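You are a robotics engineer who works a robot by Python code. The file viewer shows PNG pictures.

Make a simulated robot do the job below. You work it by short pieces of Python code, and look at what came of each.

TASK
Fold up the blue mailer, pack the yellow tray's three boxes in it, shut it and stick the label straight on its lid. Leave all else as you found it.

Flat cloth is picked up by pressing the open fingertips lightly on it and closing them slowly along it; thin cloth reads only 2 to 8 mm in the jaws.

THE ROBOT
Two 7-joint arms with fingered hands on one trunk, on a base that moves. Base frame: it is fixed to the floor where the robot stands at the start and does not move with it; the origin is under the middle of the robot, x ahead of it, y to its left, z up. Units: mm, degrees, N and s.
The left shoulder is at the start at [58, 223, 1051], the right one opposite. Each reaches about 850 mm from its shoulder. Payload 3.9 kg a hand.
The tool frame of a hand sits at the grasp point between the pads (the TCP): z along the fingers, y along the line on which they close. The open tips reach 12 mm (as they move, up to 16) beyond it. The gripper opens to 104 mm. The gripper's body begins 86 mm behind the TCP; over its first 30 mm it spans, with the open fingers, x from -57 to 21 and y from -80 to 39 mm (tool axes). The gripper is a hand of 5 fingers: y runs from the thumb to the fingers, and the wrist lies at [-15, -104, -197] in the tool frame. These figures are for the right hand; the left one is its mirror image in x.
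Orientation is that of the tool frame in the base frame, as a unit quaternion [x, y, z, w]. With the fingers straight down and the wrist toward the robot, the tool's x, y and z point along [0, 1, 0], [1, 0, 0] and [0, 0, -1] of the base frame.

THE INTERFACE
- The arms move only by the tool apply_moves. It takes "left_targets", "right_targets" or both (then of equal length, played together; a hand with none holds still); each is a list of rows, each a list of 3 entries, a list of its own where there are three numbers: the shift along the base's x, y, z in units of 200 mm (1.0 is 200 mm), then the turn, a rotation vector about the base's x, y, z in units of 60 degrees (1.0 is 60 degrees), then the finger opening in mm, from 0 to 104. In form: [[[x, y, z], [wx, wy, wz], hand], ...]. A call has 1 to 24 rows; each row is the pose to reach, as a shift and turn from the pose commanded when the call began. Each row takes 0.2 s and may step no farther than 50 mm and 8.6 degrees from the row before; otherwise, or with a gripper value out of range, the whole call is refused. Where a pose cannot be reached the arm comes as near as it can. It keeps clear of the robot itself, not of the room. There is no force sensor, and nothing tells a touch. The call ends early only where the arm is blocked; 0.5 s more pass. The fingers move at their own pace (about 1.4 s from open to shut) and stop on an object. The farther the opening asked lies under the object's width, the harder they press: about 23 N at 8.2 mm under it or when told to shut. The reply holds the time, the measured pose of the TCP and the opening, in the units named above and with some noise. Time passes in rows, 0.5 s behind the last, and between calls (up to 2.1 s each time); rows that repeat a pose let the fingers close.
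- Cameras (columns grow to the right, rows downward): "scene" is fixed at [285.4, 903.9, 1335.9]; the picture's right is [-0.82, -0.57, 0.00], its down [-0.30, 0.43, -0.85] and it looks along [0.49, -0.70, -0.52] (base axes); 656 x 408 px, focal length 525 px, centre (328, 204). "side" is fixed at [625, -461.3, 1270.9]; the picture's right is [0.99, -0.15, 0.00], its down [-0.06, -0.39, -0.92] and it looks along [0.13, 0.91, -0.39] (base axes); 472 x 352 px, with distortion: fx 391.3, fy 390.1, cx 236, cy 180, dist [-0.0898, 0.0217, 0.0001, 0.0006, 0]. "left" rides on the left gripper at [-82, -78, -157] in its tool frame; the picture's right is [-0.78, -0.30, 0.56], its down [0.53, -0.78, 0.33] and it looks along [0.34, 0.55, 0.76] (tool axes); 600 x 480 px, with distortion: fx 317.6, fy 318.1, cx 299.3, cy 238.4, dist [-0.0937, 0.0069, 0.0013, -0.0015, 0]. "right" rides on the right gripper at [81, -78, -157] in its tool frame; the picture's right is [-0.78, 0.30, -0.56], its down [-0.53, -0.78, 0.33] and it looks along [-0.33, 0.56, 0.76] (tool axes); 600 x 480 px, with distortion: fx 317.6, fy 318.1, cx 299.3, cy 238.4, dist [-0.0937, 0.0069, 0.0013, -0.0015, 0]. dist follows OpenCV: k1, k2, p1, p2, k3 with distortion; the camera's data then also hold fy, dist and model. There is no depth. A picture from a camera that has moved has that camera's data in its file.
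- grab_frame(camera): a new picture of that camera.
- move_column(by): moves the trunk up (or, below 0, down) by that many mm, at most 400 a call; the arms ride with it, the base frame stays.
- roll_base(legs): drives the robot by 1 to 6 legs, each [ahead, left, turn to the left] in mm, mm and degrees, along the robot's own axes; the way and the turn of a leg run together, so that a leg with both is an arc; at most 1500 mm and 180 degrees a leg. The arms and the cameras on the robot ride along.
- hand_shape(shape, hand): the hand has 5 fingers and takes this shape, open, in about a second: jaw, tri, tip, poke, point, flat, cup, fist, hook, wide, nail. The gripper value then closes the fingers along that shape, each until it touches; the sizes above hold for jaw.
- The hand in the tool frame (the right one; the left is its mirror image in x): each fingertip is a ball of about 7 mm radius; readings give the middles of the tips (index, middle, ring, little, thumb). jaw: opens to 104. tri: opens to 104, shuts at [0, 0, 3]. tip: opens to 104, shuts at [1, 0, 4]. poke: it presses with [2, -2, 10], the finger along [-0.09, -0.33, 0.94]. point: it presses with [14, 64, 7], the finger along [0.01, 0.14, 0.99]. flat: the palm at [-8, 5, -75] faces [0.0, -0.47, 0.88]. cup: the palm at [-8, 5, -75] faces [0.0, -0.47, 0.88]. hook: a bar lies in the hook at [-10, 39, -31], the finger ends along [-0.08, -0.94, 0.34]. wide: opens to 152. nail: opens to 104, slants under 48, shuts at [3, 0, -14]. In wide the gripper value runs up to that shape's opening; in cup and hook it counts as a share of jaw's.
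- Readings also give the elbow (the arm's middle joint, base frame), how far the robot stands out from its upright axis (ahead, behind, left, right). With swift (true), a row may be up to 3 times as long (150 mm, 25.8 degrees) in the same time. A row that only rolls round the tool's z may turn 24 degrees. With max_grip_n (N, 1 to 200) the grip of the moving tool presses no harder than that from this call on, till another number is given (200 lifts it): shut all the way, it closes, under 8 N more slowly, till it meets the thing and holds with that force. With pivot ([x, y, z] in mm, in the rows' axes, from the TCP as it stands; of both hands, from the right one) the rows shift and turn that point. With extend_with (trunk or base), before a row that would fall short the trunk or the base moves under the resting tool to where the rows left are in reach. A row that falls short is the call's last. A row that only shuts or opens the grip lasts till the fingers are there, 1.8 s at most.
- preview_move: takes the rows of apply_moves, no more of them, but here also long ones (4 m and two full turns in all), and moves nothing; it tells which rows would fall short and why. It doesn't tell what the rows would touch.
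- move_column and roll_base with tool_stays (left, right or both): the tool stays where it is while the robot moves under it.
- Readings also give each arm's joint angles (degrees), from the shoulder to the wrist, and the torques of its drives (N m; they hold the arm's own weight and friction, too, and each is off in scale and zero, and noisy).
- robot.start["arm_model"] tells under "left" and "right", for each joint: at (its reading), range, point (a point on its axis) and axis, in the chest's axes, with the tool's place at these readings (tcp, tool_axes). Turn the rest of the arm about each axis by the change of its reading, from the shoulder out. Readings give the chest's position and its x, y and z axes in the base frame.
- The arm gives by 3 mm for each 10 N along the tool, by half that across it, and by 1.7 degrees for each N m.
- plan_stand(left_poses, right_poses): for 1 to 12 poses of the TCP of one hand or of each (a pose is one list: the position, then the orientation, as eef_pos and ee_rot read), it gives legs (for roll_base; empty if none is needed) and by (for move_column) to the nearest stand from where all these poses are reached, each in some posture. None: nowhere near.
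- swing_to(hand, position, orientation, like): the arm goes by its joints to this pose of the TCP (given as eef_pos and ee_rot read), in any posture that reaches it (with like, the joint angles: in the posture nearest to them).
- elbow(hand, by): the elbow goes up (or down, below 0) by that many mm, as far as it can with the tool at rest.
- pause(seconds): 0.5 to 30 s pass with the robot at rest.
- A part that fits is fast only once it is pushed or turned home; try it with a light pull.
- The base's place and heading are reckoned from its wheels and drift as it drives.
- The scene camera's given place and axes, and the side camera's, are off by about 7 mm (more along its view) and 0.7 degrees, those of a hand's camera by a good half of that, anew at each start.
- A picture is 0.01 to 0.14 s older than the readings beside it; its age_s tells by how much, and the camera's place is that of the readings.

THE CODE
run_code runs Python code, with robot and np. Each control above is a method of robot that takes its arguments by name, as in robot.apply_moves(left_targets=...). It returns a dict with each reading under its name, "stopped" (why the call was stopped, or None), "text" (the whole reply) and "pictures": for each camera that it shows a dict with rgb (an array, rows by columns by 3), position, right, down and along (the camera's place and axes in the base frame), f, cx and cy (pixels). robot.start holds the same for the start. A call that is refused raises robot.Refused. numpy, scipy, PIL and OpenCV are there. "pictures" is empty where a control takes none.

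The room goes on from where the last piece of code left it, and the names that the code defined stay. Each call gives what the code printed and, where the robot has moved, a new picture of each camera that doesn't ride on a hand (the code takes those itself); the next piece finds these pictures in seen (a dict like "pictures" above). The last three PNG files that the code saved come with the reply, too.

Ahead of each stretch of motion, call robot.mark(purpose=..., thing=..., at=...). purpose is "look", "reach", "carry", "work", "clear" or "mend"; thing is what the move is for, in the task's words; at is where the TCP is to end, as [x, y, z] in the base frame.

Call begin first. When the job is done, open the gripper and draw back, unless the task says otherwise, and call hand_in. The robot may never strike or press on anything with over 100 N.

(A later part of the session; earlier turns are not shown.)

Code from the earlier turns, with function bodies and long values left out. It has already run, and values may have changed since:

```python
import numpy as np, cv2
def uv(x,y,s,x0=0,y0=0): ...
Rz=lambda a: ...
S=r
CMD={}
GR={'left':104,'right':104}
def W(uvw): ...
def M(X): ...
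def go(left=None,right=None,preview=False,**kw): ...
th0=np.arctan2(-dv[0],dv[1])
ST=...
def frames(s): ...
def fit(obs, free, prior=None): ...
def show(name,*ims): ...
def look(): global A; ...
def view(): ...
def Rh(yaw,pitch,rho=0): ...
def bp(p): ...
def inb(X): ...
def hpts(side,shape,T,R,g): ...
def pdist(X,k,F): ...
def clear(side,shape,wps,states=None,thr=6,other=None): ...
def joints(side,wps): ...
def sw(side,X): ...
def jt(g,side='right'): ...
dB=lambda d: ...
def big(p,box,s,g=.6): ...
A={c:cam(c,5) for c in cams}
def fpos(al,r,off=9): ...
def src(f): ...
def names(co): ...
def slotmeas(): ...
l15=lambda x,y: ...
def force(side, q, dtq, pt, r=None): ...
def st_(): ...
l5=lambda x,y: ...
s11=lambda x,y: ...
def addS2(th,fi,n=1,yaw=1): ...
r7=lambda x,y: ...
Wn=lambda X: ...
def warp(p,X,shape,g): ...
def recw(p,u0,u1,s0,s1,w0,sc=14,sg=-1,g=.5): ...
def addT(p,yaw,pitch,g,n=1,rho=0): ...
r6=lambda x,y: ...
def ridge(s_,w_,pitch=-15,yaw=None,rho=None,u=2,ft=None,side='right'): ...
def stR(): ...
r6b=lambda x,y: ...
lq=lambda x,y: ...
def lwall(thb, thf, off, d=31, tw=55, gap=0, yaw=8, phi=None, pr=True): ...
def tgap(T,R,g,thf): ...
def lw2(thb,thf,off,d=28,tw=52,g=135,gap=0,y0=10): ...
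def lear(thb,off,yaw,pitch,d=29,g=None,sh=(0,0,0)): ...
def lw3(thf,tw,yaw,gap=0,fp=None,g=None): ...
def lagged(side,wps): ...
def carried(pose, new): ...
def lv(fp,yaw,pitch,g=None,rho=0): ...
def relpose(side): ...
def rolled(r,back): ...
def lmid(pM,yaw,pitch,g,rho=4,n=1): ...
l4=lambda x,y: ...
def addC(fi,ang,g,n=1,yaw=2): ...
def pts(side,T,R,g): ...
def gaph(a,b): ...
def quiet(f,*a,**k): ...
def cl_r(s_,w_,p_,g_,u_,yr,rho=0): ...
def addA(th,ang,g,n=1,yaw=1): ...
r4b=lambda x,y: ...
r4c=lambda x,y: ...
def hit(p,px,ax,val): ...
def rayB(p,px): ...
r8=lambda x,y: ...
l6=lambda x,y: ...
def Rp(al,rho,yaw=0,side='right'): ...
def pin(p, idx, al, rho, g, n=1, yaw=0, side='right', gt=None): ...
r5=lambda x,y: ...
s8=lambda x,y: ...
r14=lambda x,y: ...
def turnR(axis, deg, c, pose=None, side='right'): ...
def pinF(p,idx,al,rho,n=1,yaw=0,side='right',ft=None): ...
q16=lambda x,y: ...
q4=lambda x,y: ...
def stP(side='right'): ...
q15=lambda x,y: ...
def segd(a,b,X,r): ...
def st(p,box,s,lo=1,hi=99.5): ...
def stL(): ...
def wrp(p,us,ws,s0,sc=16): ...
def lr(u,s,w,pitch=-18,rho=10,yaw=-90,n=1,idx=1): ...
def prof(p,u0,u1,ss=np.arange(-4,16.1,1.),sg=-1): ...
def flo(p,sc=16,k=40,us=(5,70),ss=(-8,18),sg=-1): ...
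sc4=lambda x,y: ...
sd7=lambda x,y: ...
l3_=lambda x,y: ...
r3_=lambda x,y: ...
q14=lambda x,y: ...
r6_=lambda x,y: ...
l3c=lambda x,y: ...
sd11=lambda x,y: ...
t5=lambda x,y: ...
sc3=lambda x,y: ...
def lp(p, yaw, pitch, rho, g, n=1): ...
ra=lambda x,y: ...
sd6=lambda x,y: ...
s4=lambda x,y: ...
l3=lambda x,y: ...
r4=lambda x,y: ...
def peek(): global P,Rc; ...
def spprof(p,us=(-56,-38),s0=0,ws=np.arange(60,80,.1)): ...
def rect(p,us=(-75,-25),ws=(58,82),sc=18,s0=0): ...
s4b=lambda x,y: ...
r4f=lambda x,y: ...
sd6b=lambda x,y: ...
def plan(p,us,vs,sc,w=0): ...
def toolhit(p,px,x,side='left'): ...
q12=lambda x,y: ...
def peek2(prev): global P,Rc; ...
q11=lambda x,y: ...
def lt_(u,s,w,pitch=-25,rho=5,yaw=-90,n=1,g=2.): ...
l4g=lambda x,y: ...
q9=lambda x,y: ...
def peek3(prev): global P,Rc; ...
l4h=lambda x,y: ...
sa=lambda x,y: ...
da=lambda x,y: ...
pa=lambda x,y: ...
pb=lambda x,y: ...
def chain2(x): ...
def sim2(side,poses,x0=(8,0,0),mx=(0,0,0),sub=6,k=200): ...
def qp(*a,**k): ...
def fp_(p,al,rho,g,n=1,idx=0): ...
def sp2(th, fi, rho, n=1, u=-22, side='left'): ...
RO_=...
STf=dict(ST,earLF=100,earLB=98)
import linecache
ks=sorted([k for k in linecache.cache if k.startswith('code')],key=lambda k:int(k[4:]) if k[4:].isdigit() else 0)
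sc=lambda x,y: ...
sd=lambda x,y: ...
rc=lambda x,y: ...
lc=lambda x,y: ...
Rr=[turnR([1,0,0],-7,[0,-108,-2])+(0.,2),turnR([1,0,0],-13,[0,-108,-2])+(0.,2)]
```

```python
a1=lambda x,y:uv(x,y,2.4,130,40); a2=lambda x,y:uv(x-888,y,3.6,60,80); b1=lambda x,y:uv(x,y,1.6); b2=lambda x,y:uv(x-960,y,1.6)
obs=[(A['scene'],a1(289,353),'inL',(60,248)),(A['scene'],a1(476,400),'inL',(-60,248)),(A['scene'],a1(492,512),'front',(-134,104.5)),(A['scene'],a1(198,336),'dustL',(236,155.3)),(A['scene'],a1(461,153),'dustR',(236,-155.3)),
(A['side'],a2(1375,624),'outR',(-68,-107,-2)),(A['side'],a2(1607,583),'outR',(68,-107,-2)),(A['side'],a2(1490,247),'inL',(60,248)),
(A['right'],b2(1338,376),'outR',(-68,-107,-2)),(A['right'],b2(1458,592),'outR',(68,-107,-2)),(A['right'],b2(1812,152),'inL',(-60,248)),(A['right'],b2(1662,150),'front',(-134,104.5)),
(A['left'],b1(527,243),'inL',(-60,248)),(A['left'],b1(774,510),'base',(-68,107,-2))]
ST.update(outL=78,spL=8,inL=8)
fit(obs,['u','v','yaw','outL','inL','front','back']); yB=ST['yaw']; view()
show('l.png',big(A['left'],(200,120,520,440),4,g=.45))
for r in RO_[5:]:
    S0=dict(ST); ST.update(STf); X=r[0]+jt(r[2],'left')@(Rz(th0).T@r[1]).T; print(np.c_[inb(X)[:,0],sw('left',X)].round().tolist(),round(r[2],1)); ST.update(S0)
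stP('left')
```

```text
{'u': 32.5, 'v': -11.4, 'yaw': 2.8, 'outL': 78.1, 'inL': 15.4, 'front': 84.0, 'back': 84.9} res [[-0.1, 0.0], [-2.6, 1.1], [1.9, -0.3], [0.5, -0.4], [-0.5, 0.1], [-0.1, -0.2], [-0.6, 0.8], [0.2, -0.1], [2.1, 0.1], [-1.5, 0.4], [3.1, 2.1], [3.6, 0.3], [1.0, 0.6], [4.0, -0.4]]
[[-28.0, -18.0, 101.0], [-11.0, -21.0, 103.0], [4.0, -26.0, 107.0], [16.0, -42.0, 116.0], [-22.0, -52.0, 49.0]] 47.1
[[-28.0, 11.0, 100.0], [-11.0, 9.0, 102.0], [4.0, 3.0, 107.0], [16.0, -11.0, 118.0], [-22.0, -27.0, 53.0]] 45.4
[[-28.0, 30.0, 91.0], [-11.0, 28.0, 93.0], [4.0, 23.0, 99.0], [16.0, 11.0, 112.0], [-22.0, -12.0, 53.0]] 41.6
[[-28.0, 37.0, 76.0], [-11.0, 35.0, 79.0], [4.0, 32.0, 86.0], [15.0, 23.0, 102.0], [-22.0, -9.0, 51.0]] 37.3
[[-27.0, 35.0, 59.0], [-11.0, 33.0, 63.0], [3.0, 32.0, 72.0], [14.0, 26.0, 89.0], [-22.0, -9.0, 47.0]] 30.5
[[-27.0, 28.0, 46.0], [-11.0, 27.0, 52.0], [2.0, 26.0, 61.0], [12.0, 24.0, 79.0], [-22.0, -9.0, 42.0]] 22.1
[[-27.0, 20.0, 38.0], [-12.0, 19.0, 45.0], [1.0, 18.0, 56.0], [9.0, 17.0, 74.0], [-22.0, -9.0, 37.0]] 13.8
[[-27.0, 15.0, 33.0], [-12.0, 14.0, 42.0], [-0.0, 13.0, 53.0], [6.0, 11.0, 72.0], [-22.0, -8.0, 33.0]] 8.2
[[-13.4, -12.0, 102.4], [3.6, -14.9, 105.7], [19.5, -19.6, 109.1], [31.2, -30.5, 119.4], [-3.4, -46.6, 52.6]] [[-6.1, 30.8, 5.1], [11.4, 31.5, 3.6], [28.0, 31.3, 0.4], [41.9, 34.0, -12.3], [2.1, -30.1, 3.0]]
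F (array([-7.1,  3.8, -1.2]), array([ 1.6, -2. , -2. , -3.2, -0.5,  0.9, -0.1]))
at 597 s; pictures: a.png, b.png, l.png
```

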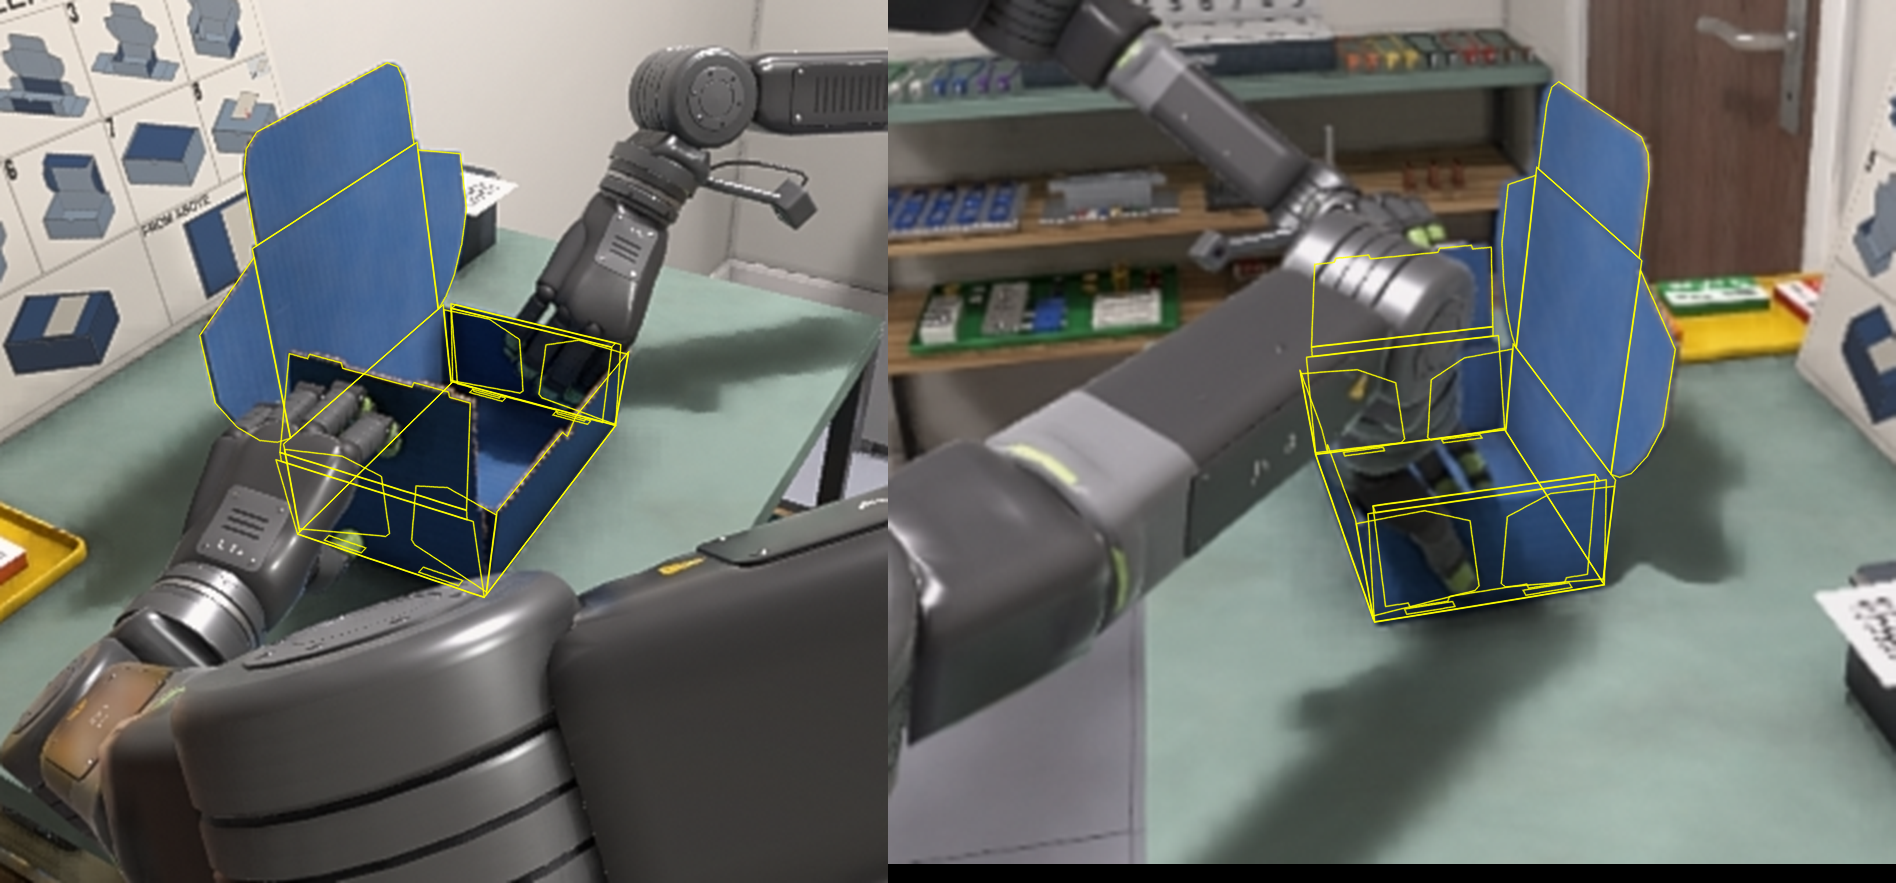

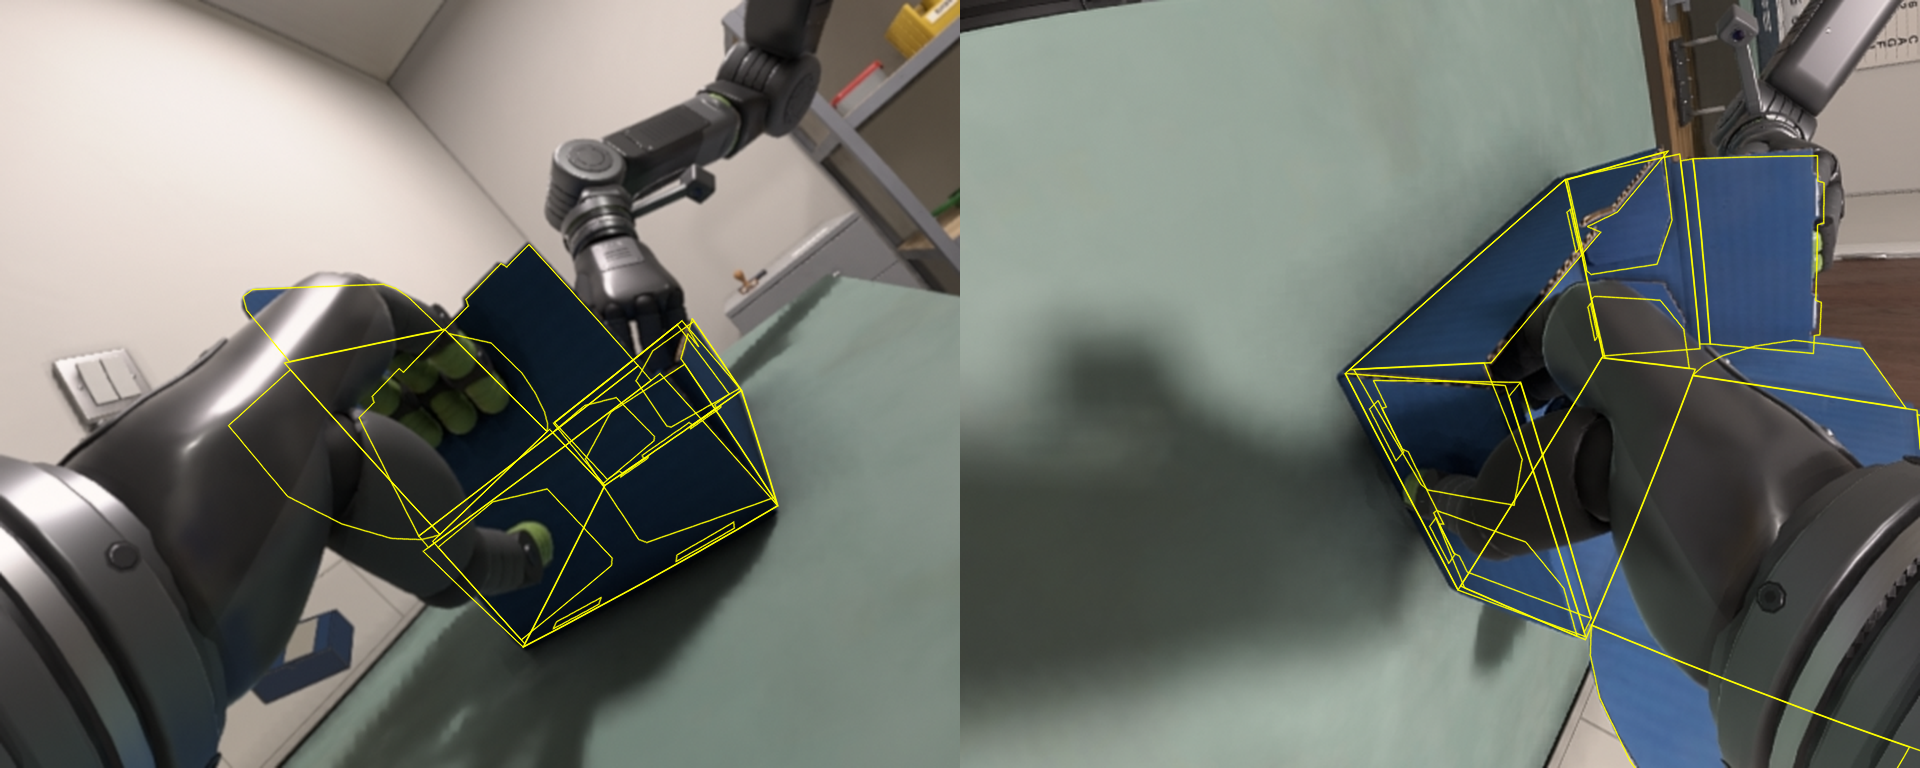

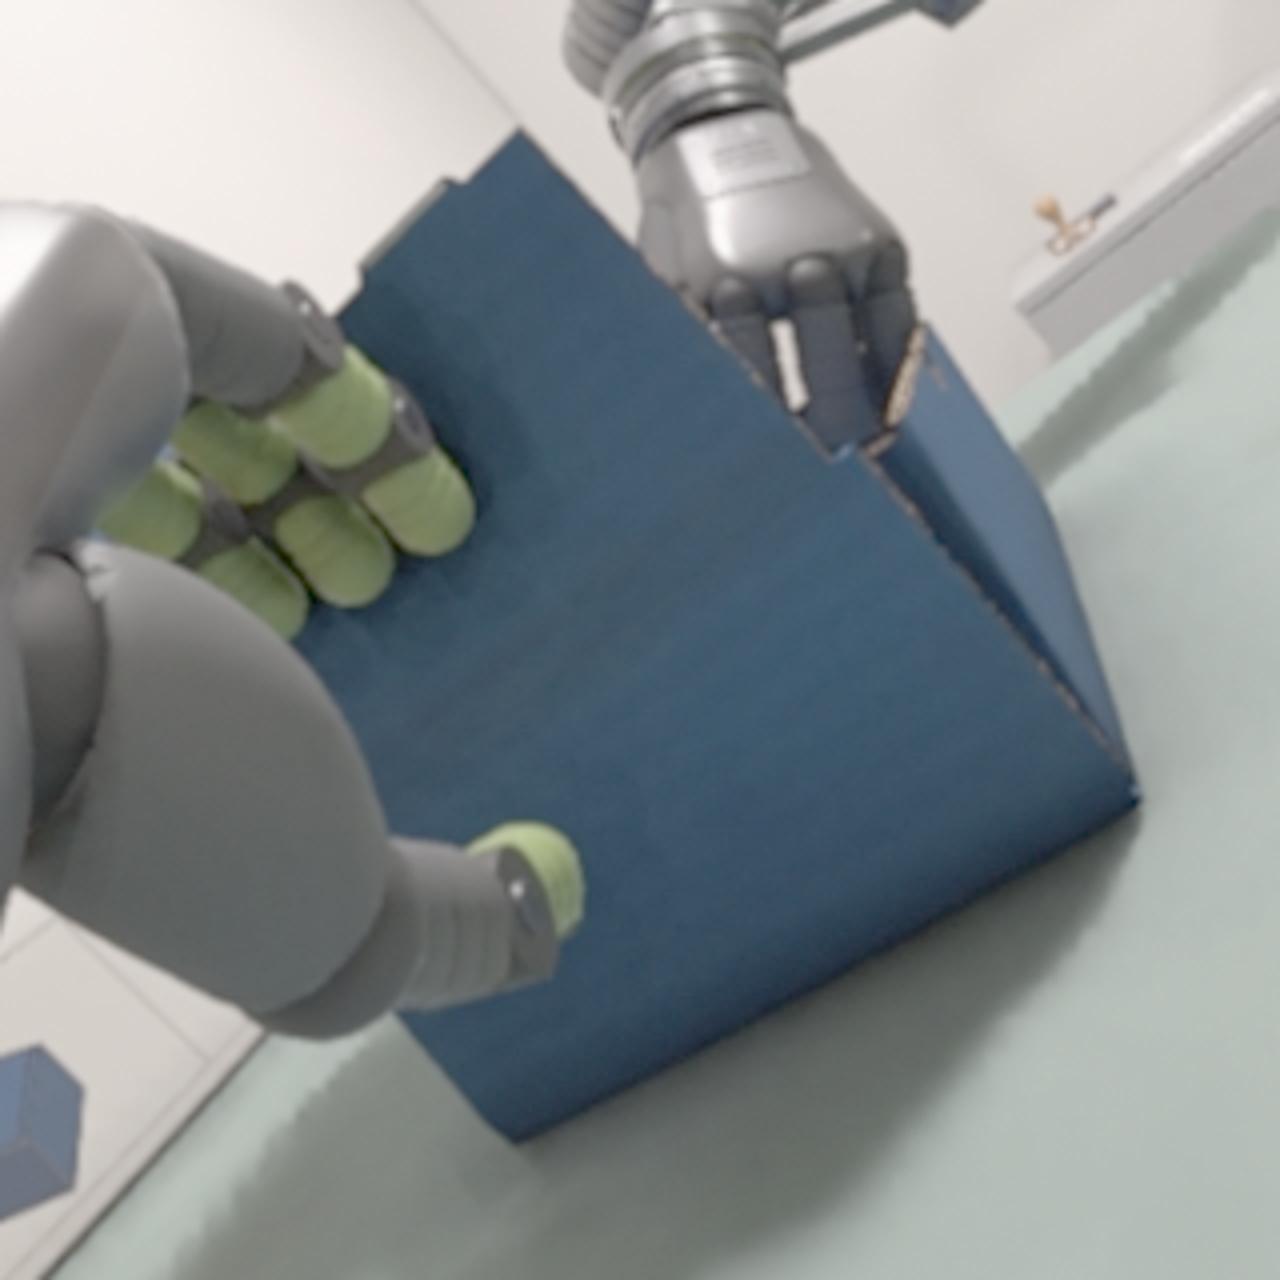

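```python
R2_=[sp2(th,fi,rho,2,u) for th,fi,rho,u in [((-27,56),(12,106),-12,-10),((-12,56),(34,96),-13,-14),((-9,52),(42,79),-15,-17),((-9,47),(38,60),-18,-19),((-9,42),(29,46),-23,-20),((-9,37),(20,38),-28,-20),((-8.5,33),(15,33),-31,-20)]]
cur=(M(CMD['left'][0]),CMD['left'][1],GR['left'])
sim2('left',[cur]+R2_,x0=(78,12,12),mx=(80,12,12))
joints('left',R2_)
clear('left','jaw',R2_,[dict(outL=90,spL=80,inL=80,end=1)]*7,thr=10)
```

```text
0 g47 [73, 27, 22] tip [16.0, 130.0] [('in', 'i2', np.float64(1.1), [-11.0, 101.0])] low 36 wrist
1 g48 [72, 37, 33] tip [34.0, 113.0] [('out', 't2', np.float64(0.2), [-27.0, 56.0]), ('in', 'i2', np.float64(1.0), [12.0, 106.0])] low 48 t2
2 g45 [86, 38, 35] tip [62.0, 98.0] [('out', 't2', np.float64(0.8), [-12.0, 56.0]), ('in', 'i2', np.float64(1.2), [34.0, 96.0])] low 48 t2
3 g42 [89, 49, 44] tip [71.0, 70.0] [('out', 't2', np.float64(1.2), [-9.0, 52.0]), ('in', 'i2', np.float64(1.6), [42.0, 79.0])] low 44 t2
4 g33 [89, 64, 59] tip [61.0, 37.0] [('out', 't2', np.float64(2.5), [-9.0, 47.0]), ('in', 'i2', np.float64(2.3), [38.0, 60.0])] low 38 t2
5 g23 [88, 76, 72] tip [41.0, 16.0] [('out', 't2', np.float64(4.3), [-9.0, 42.0]), ('in', 'i2', np.float64(2.8), [29.0, 46.0])] low 34 t2
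6 g13 [87, 84, 82] tip [23.0, 6.0] [('out', 't2', np.float64(5.6), [-9.0, 37.0]), ('in', 'i2', np.float64(3.1), [20.0, 38.0])] low 28 t2
7 g8 [86, 89, 85] tip [13.0, 3.0] [('out', 't2', np.float64(6.9), [-8.0, 33.0]), ('in', 'm2', np.float64(3.5), [14.0, 42.0])] low 25 t2
0 [55, 47, -77, 73, -1, 57, 56] 0.0 [-270.  448.  213.]
1 [51, 47, -68, 78, -10, 51, 62] 0.0 [-282.  450.  201.]
2 [51, 47, -67, 82, -19, 45, 68] 0.0 [-282.  451.  203.]
3 [53, 48, -68, 86, -27, 41, 76] 0.0 [-278.  452.  209.]
4 [56, 48, -71, 90, -36, 36, 84] 0.0 [-273.  456.  222.]
5 [61, 49, -76, 93, -46, 32, 93] 0.0 [-264.  457.  238.]
6 [66, 49, -82, 96, -56, 29, 103] 0.0 [-257.  457.  253.]
7 [70, 49, -86, 98, -68, 28, 114] 0.0 [-249.  456.  266.]
8 [68, 48, -84, 100, -82, 29, 125] 0.0 [-251.  455.  261.]
9 [57, 46, -68, 103, -99, 39, 132] 0.0 [-264.  446.  218.]
10 [44, 42, -51, 104, -108, 48, 129] 0.0 [-286.  429.  170.]
11 [35, 37, -40, 106, -115, 55, 126] 0.0 [-304.  409.  134.]
12 [31, 34, -36, 106, -117, 56, 123] 0.0 [-315.  398.  118.]
13 [29, 33, -33, 107, -119, 57, 121] 0.0 [-323.  393.  109.]
0 wp 0 {}
1 wp 0 {}
2 wp 1 {}
3 wp 1 {'outL': (2.5, 't2')}
4 wp 2 {'outL': (1.2, 't2')}
5 wp 2 {'outL': (-0.5, 't2')}
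6 wp 3 {'outL': (-0.3, 't2')}
7 wp 3 {'outL': (-0.5, 't2')}
8 wp 4 {'earLF': (9.3, 'm2'), 'outL': (-0.4, 't2'), 'inL': (9.8, 'i2')}
9 wp 4 {'earLF': (4.6, 'm2'), 'earLB': (7.7, 'r2'), 'outL': (-0.5, 't2'), 'inL': (3.1, 'i2')}
10 wp 5 {'earLF': (0.1, 'm2'), 'earLB': (3.9, 'r2'), 'outL': (-0.5, 't2'), 'spL': (6.7, 'l2'), 'inL': (-2.5, 'i2')}
11 wp 5 {'earLF': (-4.3, 'm2'), 'earLB': (1.6, 'r2'), 'outL': (-0.5, 't2'), 'spL': (2.0, 'l2'), 'inL': (-8.0, 'i2')}
12 wp 6 {'earLF': (-6.5, 'm2'), 'earLB': (1.5, 'r2'), 'outL': (-0.8, 't2'), 'spL': (-0.9, 'l2'), 'inL': (-7.6, 'i2')}
13 wp 6 {'earLF': (-6.6, 'm2'), 'earLB': (2.2, 'r2'), 'outL': (-1.0, 't2'), 'spL': (-3.7, 'l2'), 'inL': (-8.0, 'm2')}
at 597 s; pictures: none, as the robot has not moved
```

```python
L=[r[:3]+(2,) for r in R2_[:3]]
robot.mark(purpose='work',thing='blue mailer: roll the left wall over the ears',at=[float(x) for x in W(L[-1][0])])
go(left=L); ST.update(outL=89,spL=49,inL=44,earLF=97,earLB=97); look(); stP(); stP('left')
```

```text
left tcp [12.45 80.51 69.91] err [2.02 0.91 1.91] 1.1deg g 42.4 q [  98.   44. -128.   94.   24.   25.   41.] tq [16.19, -1.3, 5.79, -0.16, 0.27, 0.86, -0.12]
   tips [[8.6, 53.2, 79.1], [25.8, 54.7, 82.4], [40.8, 60.0, 90.8], [50.2, 66.0, 105.1], [11.6, 104.4, 53.1]]
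right tcp [  14.47 -118.88   24.81] err [0.78 1.38 6.07] 1.3deg g 2.5 q [ 58.  41. -64.  97.  80. -62. -73.] tq [7.81, 3.8, 0.38, 2.8, -0.13, -0.69, -0.26]
   tips [[8.5, -111.3, 16.4], [23.1, -110.4, 24.9], [35.4, -107.0, 38.0], [42.6, -98.0, 53.9], [18.7, -128.2, 24.0]]
  >> left joints allow a turn about the tool's z of: [250.0, -190.0]
[[-28.8, 8.4, 17.4], [-14.1, 8.6, 25.9], [-1.8, 11.4, 39.0], [5.9, 20.1, 54.9], [-19.4, -9.0, 25.0]] [[6.0, 10.4, 4.6], [-10.2, 5.4, 3.8], [-27.2, 2.6, -2.3], [-43.1, 6.2, -13.2], [0.0, -9.9, 2.8]]
F (array([-0. , -1.5, 13.3]), array([ 0.9, -0.7, -0.6, -0.1, -0.2, -0.5, -0.6]))
[[-20.8, 41.3, 80.1], [-3.5, 40.7, 83.4], [11.7, 36.1, 91.8], [21.4, 30.5, 106.1], [-15.3, -9.7, 54.1]] [[-6.4, 28.1, 3.7], [11.1, 29.2, 5.1], [28.3, 29.3, -0.1], [41.6, 31.5, -12.2], [-0.4, -29.1, 2.9]]
F (array([-12.2,  12. ,   5.8]), array([ 2.1, -2.4, -2.9, -2.8, -0.5,  1.3, -0. ]))
at 599 s; pictures: scene, side, a.png, b.png
```

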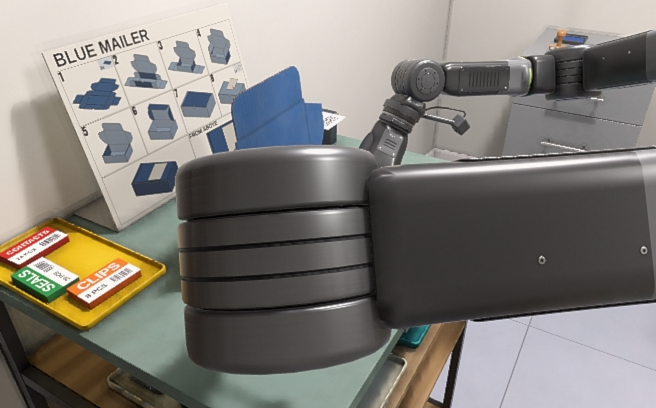

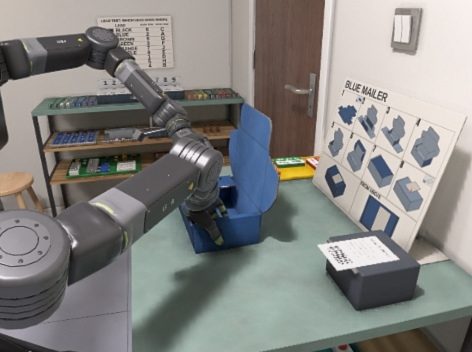

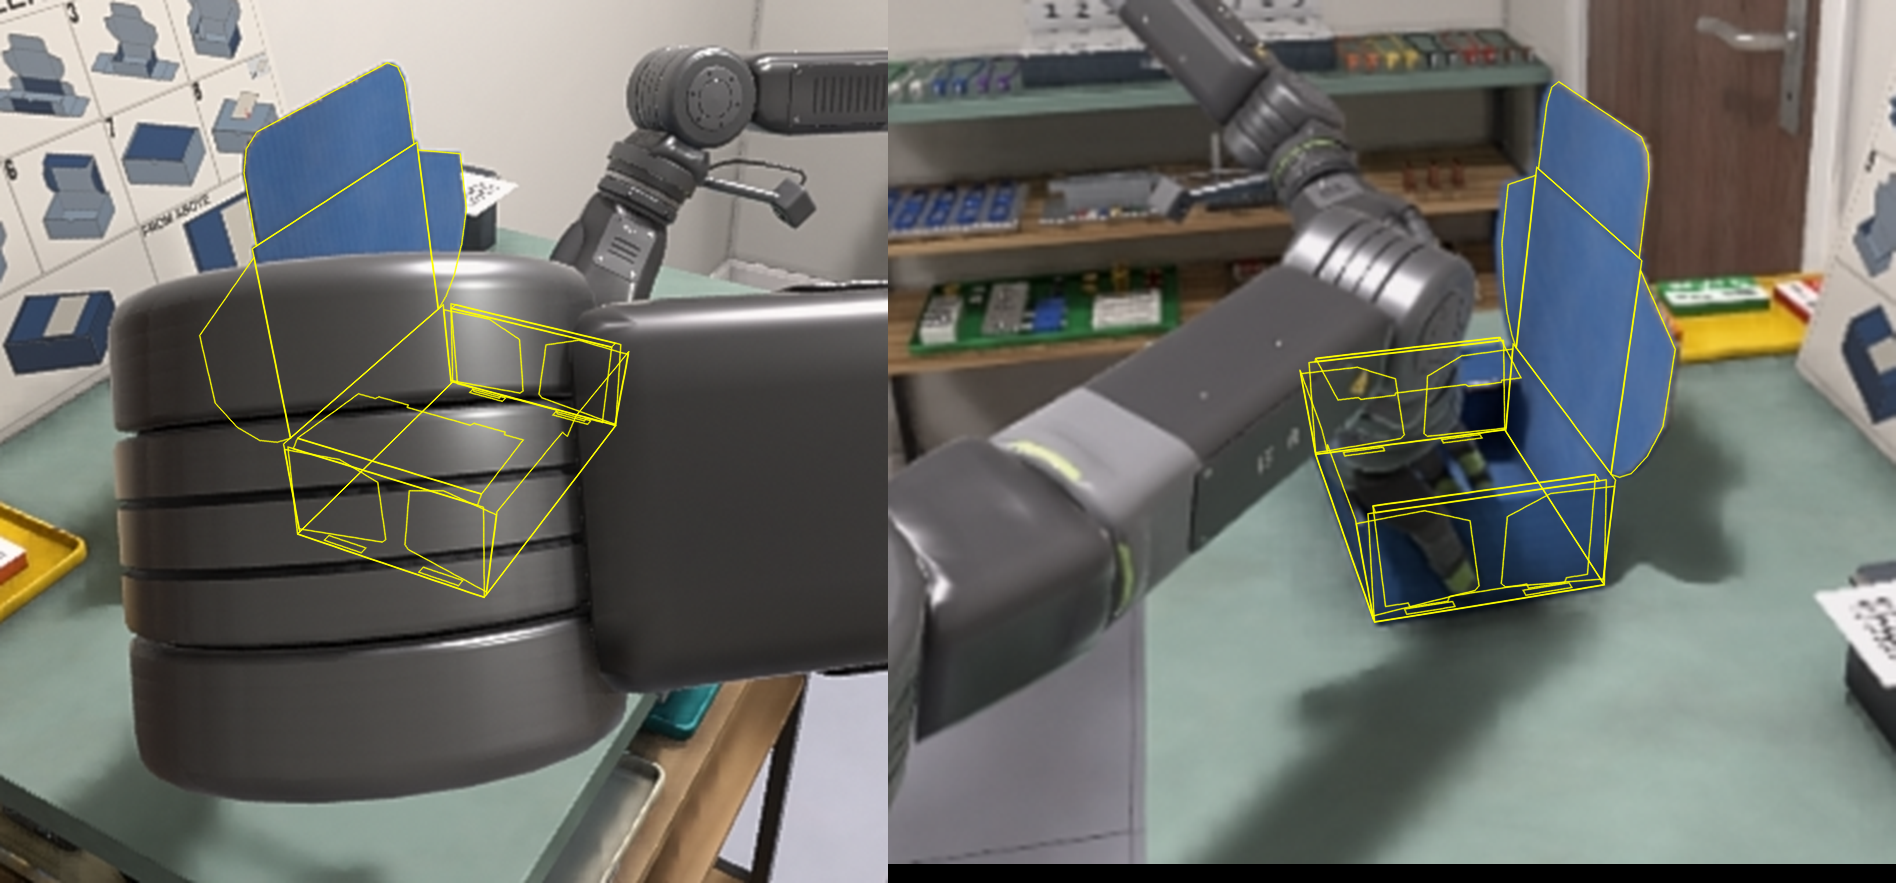

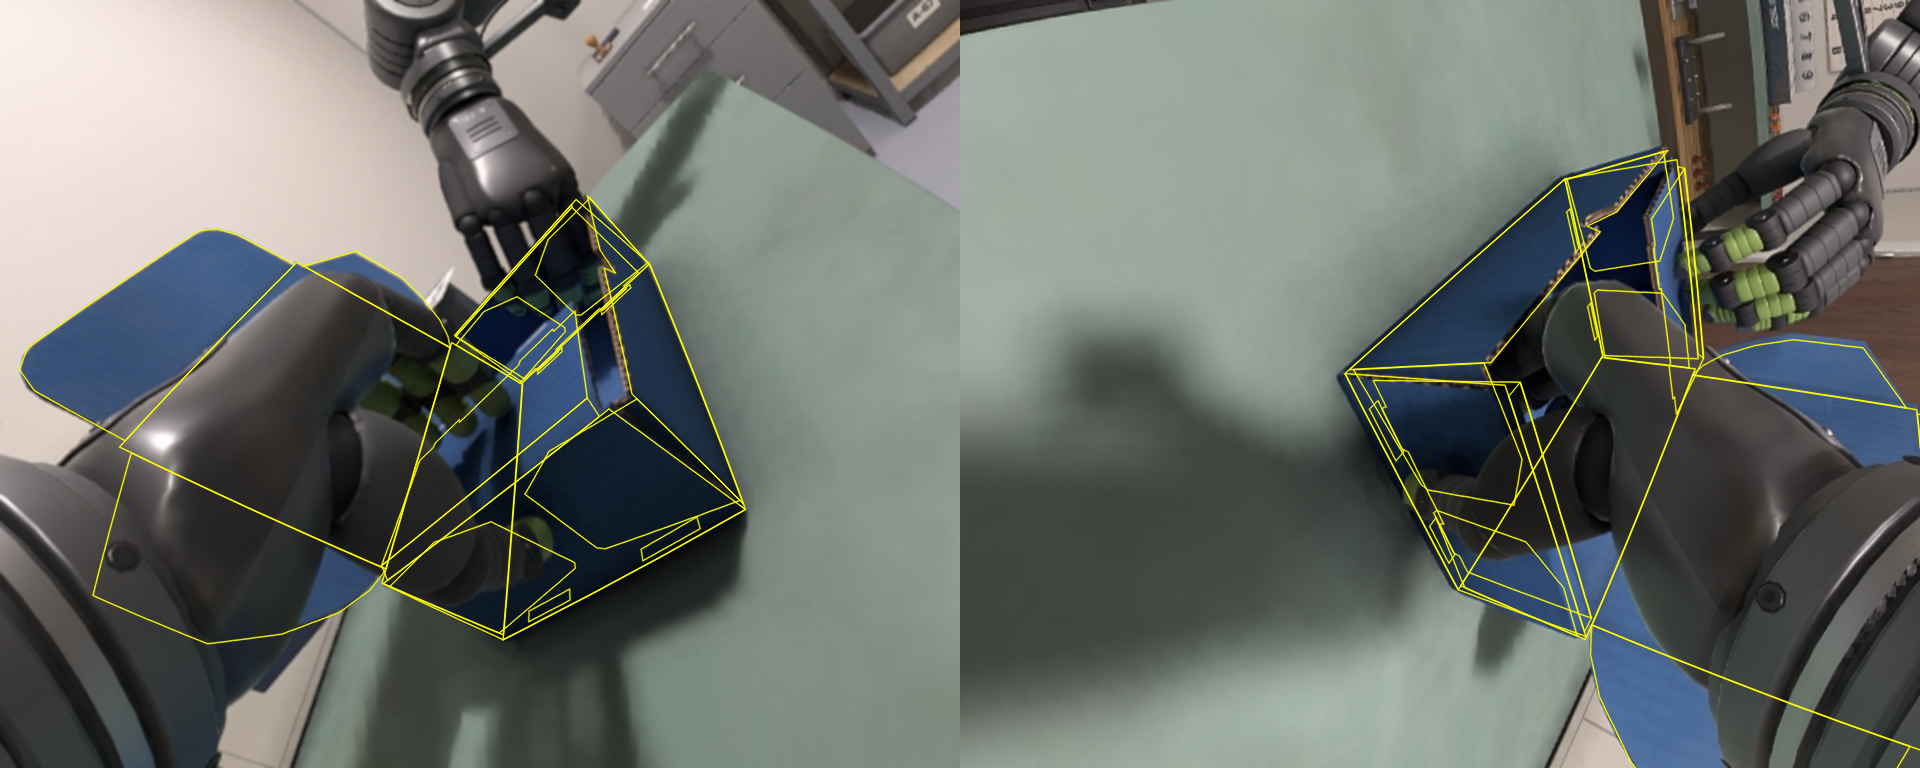

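```python
L=[r[:3]+(2,) for r in R2_[3:]]
go(left=L,preview=True); joints('left',L)
print(robot.start['arm_model']['left']['range'],robot.start['arm_model']['right']['range'])
import re
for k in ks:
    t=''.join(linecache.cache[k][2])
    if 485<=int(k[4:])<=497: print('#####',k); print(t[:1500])
```

```text
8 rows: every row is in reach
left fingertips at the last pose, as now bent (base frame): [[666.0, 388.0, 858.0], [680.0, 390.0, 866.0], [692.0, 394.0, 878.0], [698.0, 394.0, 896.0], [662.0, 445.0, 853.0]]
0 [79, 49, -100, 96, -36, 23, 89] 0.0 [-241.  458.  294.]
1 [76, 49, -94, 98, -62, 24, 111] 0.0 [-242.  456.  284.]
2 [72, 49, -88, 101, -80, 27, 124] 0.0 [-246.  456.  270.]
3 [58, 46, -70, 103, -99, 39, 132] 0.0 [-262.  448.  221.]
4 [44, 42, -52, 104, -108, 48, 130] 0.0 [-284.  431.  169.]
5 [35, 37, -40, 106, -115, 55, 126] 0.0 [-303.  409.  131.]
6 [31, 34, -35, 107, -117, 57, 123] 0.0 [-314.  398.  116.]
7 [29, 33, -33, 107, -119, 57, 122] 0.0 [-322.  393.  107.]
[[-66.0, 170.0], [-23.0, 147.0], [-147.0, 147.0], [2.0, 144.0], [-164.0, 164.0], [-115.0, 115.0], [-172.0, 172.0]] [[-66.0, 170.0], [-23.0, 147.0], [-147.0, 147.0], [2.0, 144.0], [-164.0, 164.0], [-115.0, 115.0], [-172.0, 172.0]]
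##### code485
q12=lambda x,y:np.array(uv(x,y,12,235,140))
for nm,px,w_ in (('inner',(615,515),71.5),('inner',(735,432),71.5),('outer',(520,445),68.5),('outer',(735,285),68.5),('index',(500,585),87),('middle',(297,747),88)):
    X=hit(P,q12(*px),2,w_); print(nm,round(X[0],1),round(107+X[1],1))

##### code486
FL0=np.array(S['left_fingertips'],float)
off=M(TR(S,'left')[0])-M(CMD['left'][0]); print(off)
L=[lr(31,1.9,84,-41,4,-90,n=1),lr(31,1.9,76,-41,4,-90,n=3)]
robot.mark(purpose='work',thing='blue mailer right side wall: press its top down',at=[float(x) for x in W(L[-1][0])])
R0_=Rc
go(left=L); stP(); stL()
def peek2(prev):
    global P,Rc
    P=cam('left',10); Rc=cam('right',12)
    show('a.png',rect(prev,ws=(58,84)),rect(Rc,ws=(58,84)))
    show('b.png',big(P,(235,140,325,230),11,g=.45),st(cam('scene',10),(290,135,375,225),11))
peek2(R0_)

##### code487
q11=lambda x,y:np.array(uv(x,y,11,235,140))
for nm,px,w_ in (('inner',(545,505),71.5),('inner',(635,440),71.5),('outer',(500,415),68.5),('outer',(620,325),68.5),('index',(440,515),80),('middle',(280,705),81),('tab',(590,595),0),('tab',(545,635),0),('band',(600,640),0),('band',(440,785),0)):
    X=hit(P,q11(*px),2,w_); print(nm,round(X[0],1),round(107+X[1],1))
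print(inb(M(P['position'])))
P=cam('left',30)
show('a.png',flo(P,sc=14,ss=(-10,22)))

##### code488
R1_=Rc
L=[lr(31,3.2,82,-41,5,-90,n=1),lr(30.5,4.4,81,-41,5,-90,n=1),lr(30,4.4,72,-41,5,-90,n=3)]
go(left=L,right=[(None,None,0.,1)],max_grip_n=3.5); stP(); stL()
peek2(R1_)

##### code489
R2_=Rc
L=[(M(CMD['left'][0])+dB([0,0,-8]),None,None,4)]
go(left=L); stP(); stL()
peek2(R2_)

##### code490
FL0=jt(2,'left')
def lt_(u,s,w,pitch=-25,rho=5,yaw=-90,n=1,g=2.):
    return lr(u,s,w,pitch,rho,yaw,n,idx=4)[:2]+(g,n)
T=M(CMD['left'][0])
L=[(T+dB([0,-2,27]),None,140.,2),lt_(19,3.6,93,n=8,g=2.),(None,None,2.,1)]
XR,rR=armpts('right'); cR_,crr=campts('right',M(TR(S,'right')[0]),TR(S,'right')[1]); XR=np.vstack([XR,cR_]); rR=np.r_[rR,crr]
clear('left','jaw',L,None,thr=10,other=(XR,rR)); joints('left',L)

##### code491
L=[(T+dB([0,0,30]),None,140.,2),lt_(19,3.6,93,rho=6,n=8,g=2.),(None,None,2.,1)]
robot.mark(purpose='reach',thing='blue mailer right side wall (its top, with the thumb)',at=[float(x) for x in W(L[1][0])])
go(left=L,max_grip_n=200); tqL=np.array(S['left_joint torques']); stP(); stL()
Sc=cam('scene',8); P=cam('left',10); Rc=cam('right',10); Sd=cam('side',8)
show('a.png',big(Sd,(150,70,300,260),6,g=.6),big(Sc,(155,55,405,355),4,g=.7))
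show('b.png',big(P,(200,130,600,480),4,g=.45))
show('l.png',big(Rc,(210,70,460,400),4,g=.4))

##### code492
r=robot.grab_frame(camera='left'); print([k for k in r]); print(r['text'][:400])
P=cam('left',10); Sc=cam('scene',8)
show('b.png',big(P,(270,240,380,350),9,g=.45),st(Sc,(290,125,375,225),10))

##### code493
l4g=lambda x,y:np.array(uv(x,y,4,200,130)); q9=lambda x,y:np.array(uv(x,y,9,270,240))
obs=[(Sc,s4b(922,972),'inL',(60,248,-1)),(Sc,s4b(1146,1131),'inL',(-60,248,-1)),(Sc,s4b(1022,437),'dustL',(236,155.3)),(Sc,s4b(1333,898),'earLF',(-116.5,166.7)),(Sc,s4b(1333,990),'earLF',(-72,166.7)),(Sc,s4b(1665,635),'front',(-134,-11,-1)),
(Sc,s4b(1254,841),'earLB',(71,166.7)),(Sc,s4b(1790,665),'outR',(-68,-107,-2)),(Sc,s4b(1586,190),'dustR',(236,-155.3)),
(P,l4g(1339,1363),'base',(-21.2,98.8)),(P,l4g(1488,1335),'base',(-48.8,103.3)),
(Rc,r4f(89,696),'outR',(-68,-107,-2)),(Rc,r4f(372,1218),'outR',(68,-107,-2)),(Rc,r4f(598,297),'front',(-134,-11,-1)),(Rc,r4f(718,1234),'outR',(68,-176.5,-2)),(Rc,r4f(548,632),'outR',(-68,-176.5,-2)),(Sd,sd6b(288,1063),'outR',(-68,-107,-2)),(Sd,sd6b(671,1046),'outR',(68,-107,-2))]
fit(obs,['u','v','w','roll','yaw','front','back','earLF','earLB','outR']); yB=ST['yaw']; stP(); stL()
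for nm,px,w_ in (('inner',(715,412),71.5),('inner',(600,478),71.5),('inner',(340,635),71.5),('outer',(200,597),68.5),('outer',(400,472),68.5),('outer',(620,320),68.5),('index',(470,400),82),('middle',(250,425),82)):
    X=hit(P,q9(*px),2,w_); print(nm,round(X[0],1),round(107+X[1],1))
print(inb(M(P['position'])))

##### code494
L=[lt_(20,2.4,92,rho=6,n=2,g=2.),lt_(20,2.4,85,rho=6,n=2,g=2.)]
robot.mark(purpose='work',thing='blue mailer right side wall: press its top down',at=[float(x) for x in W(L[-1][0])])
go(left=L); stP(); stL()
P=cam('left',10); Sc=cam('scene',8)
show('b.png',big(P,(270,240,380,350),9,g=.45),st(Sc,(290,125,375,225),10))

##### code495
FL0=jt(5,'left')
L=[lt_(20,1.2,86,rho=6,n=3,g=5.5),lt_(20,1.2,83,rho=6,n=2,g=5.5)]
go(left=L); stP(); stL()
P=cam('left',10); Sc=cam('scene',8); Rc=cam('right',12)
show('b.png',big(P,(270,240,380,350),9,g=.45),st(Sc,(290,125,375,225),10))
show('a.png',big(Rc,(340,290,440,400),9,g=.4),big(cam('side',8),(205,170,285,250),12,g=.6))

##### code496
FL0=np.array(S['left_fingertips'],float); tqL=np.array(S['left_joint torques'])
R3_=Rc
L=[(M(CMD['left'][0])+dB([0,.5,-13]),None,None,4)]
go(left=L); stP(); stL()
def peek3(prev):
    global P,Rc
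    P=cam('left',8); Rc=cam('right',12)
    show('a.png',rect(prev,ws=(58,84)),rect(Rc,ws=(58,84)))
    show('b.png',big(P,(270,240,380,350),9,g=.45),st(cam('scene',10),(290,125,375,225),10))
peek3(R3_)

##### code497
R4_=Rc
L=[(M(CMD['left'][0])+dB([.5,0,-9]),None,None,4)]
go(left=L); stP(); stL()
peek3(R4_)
at 599 s; pictures: scene, side
```

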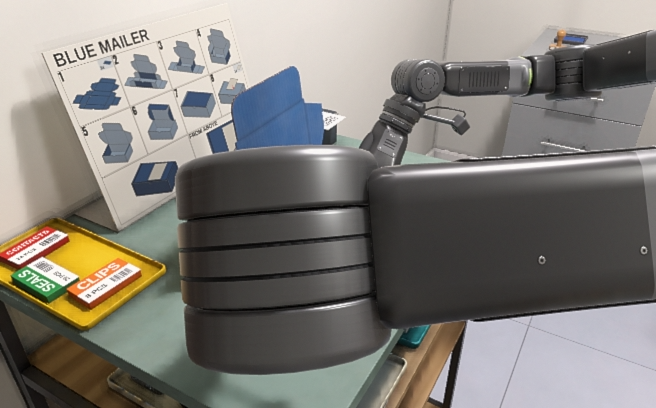

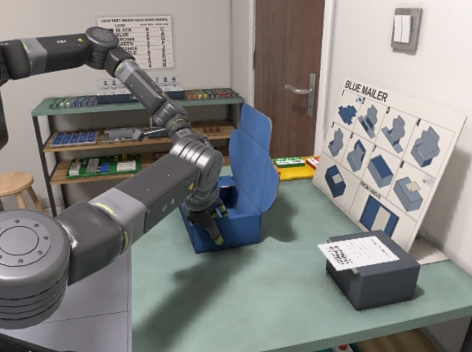

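```python
robot.mark(purpose='work',thing='blue mailer: roll the left inner wall down against the ears',at=[float(x) for x in W(L[-1][0])])
go(left=L,max_grip_n=9); ST.update(outL=88,spL=85,inL=85,earLF=92,earLB=92); look(); stP(); stP('left')
```

```text
left tcp [ 6.33 91.17 39.91] err [ 0.32 -0.27  3.41] 0.7deg g 26.6 q [  99.   43. -128.  108.   13.   -7.   37.] tq [14.11, 0.73, 4.72, -0.21, 0.12, -0.02, -0.21]
   tips [[4.4, 70.9, 36.7], [18.3, 72.3, 46.4], [31.5, 77.4, 55.5], [36.7, 78.9, 74.4], [5.8, 104.1, 36.7]]
right tcp [  14.36 -119.08   24.81] err [0.67 1.19 6.07] 1.3deg g 2.5 q [ 58.  41. -64.  97.  80. -62. -73.] tq [8.13, 4.24, 0.41, 2.74, -0.56, -0.77, -0.11]
   tips [[7.9, -110.7, 17.3], [23.1, -109.5, 26.4], [35.1, -108.5, 36.8], [42.5, -98.1, 53.8], [18.6, -128.4, 24.0]]
  >> left joints allow a turn about the tool's z of: [260.0, -180.0]
[[-29.4, 9.0, 18.3], [-14.2, 9.5, 27.4], [-2.1, 9.9, 37.8], [5.7, 19.9, 54.8], [-19.5, -9.2, 25.0]] [[5.7, 11.1, 3.6], [-11.3, 6.1, 2.4], [-26.1, 1.6, -1.3], [-43.1, 6.2, -13.2], [0.0, -9.9, 2.8]]
F (array([-0.6, -0.7, 13.2]), array([ 1. , -0.8, -0.7,  0.2, -0.5, -0.6, -0.5]))
[[-24.1, 23.4, 37.7], [-10.2, 22.7, 47.4], [3.2, 18.2, 56.5], [8.6, 17.0, 75.4], [-21.1, -9.7, 37.7]] [[-5.7, 19.4, 3.9], [11.2, 20.2, 2.8], [27.7, 17.2, 1.4], [42.0, 18.9, -12.0], [-0.5, -13.3, 1.1]]
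F (array([-16. ,  11. ,  13.6]), array([ 1.9, -1.2, -2.1, -0.7,  0.3,  0.4, -0.1]))
at 601 s; pictures: scene, side, a.png, b.png
```

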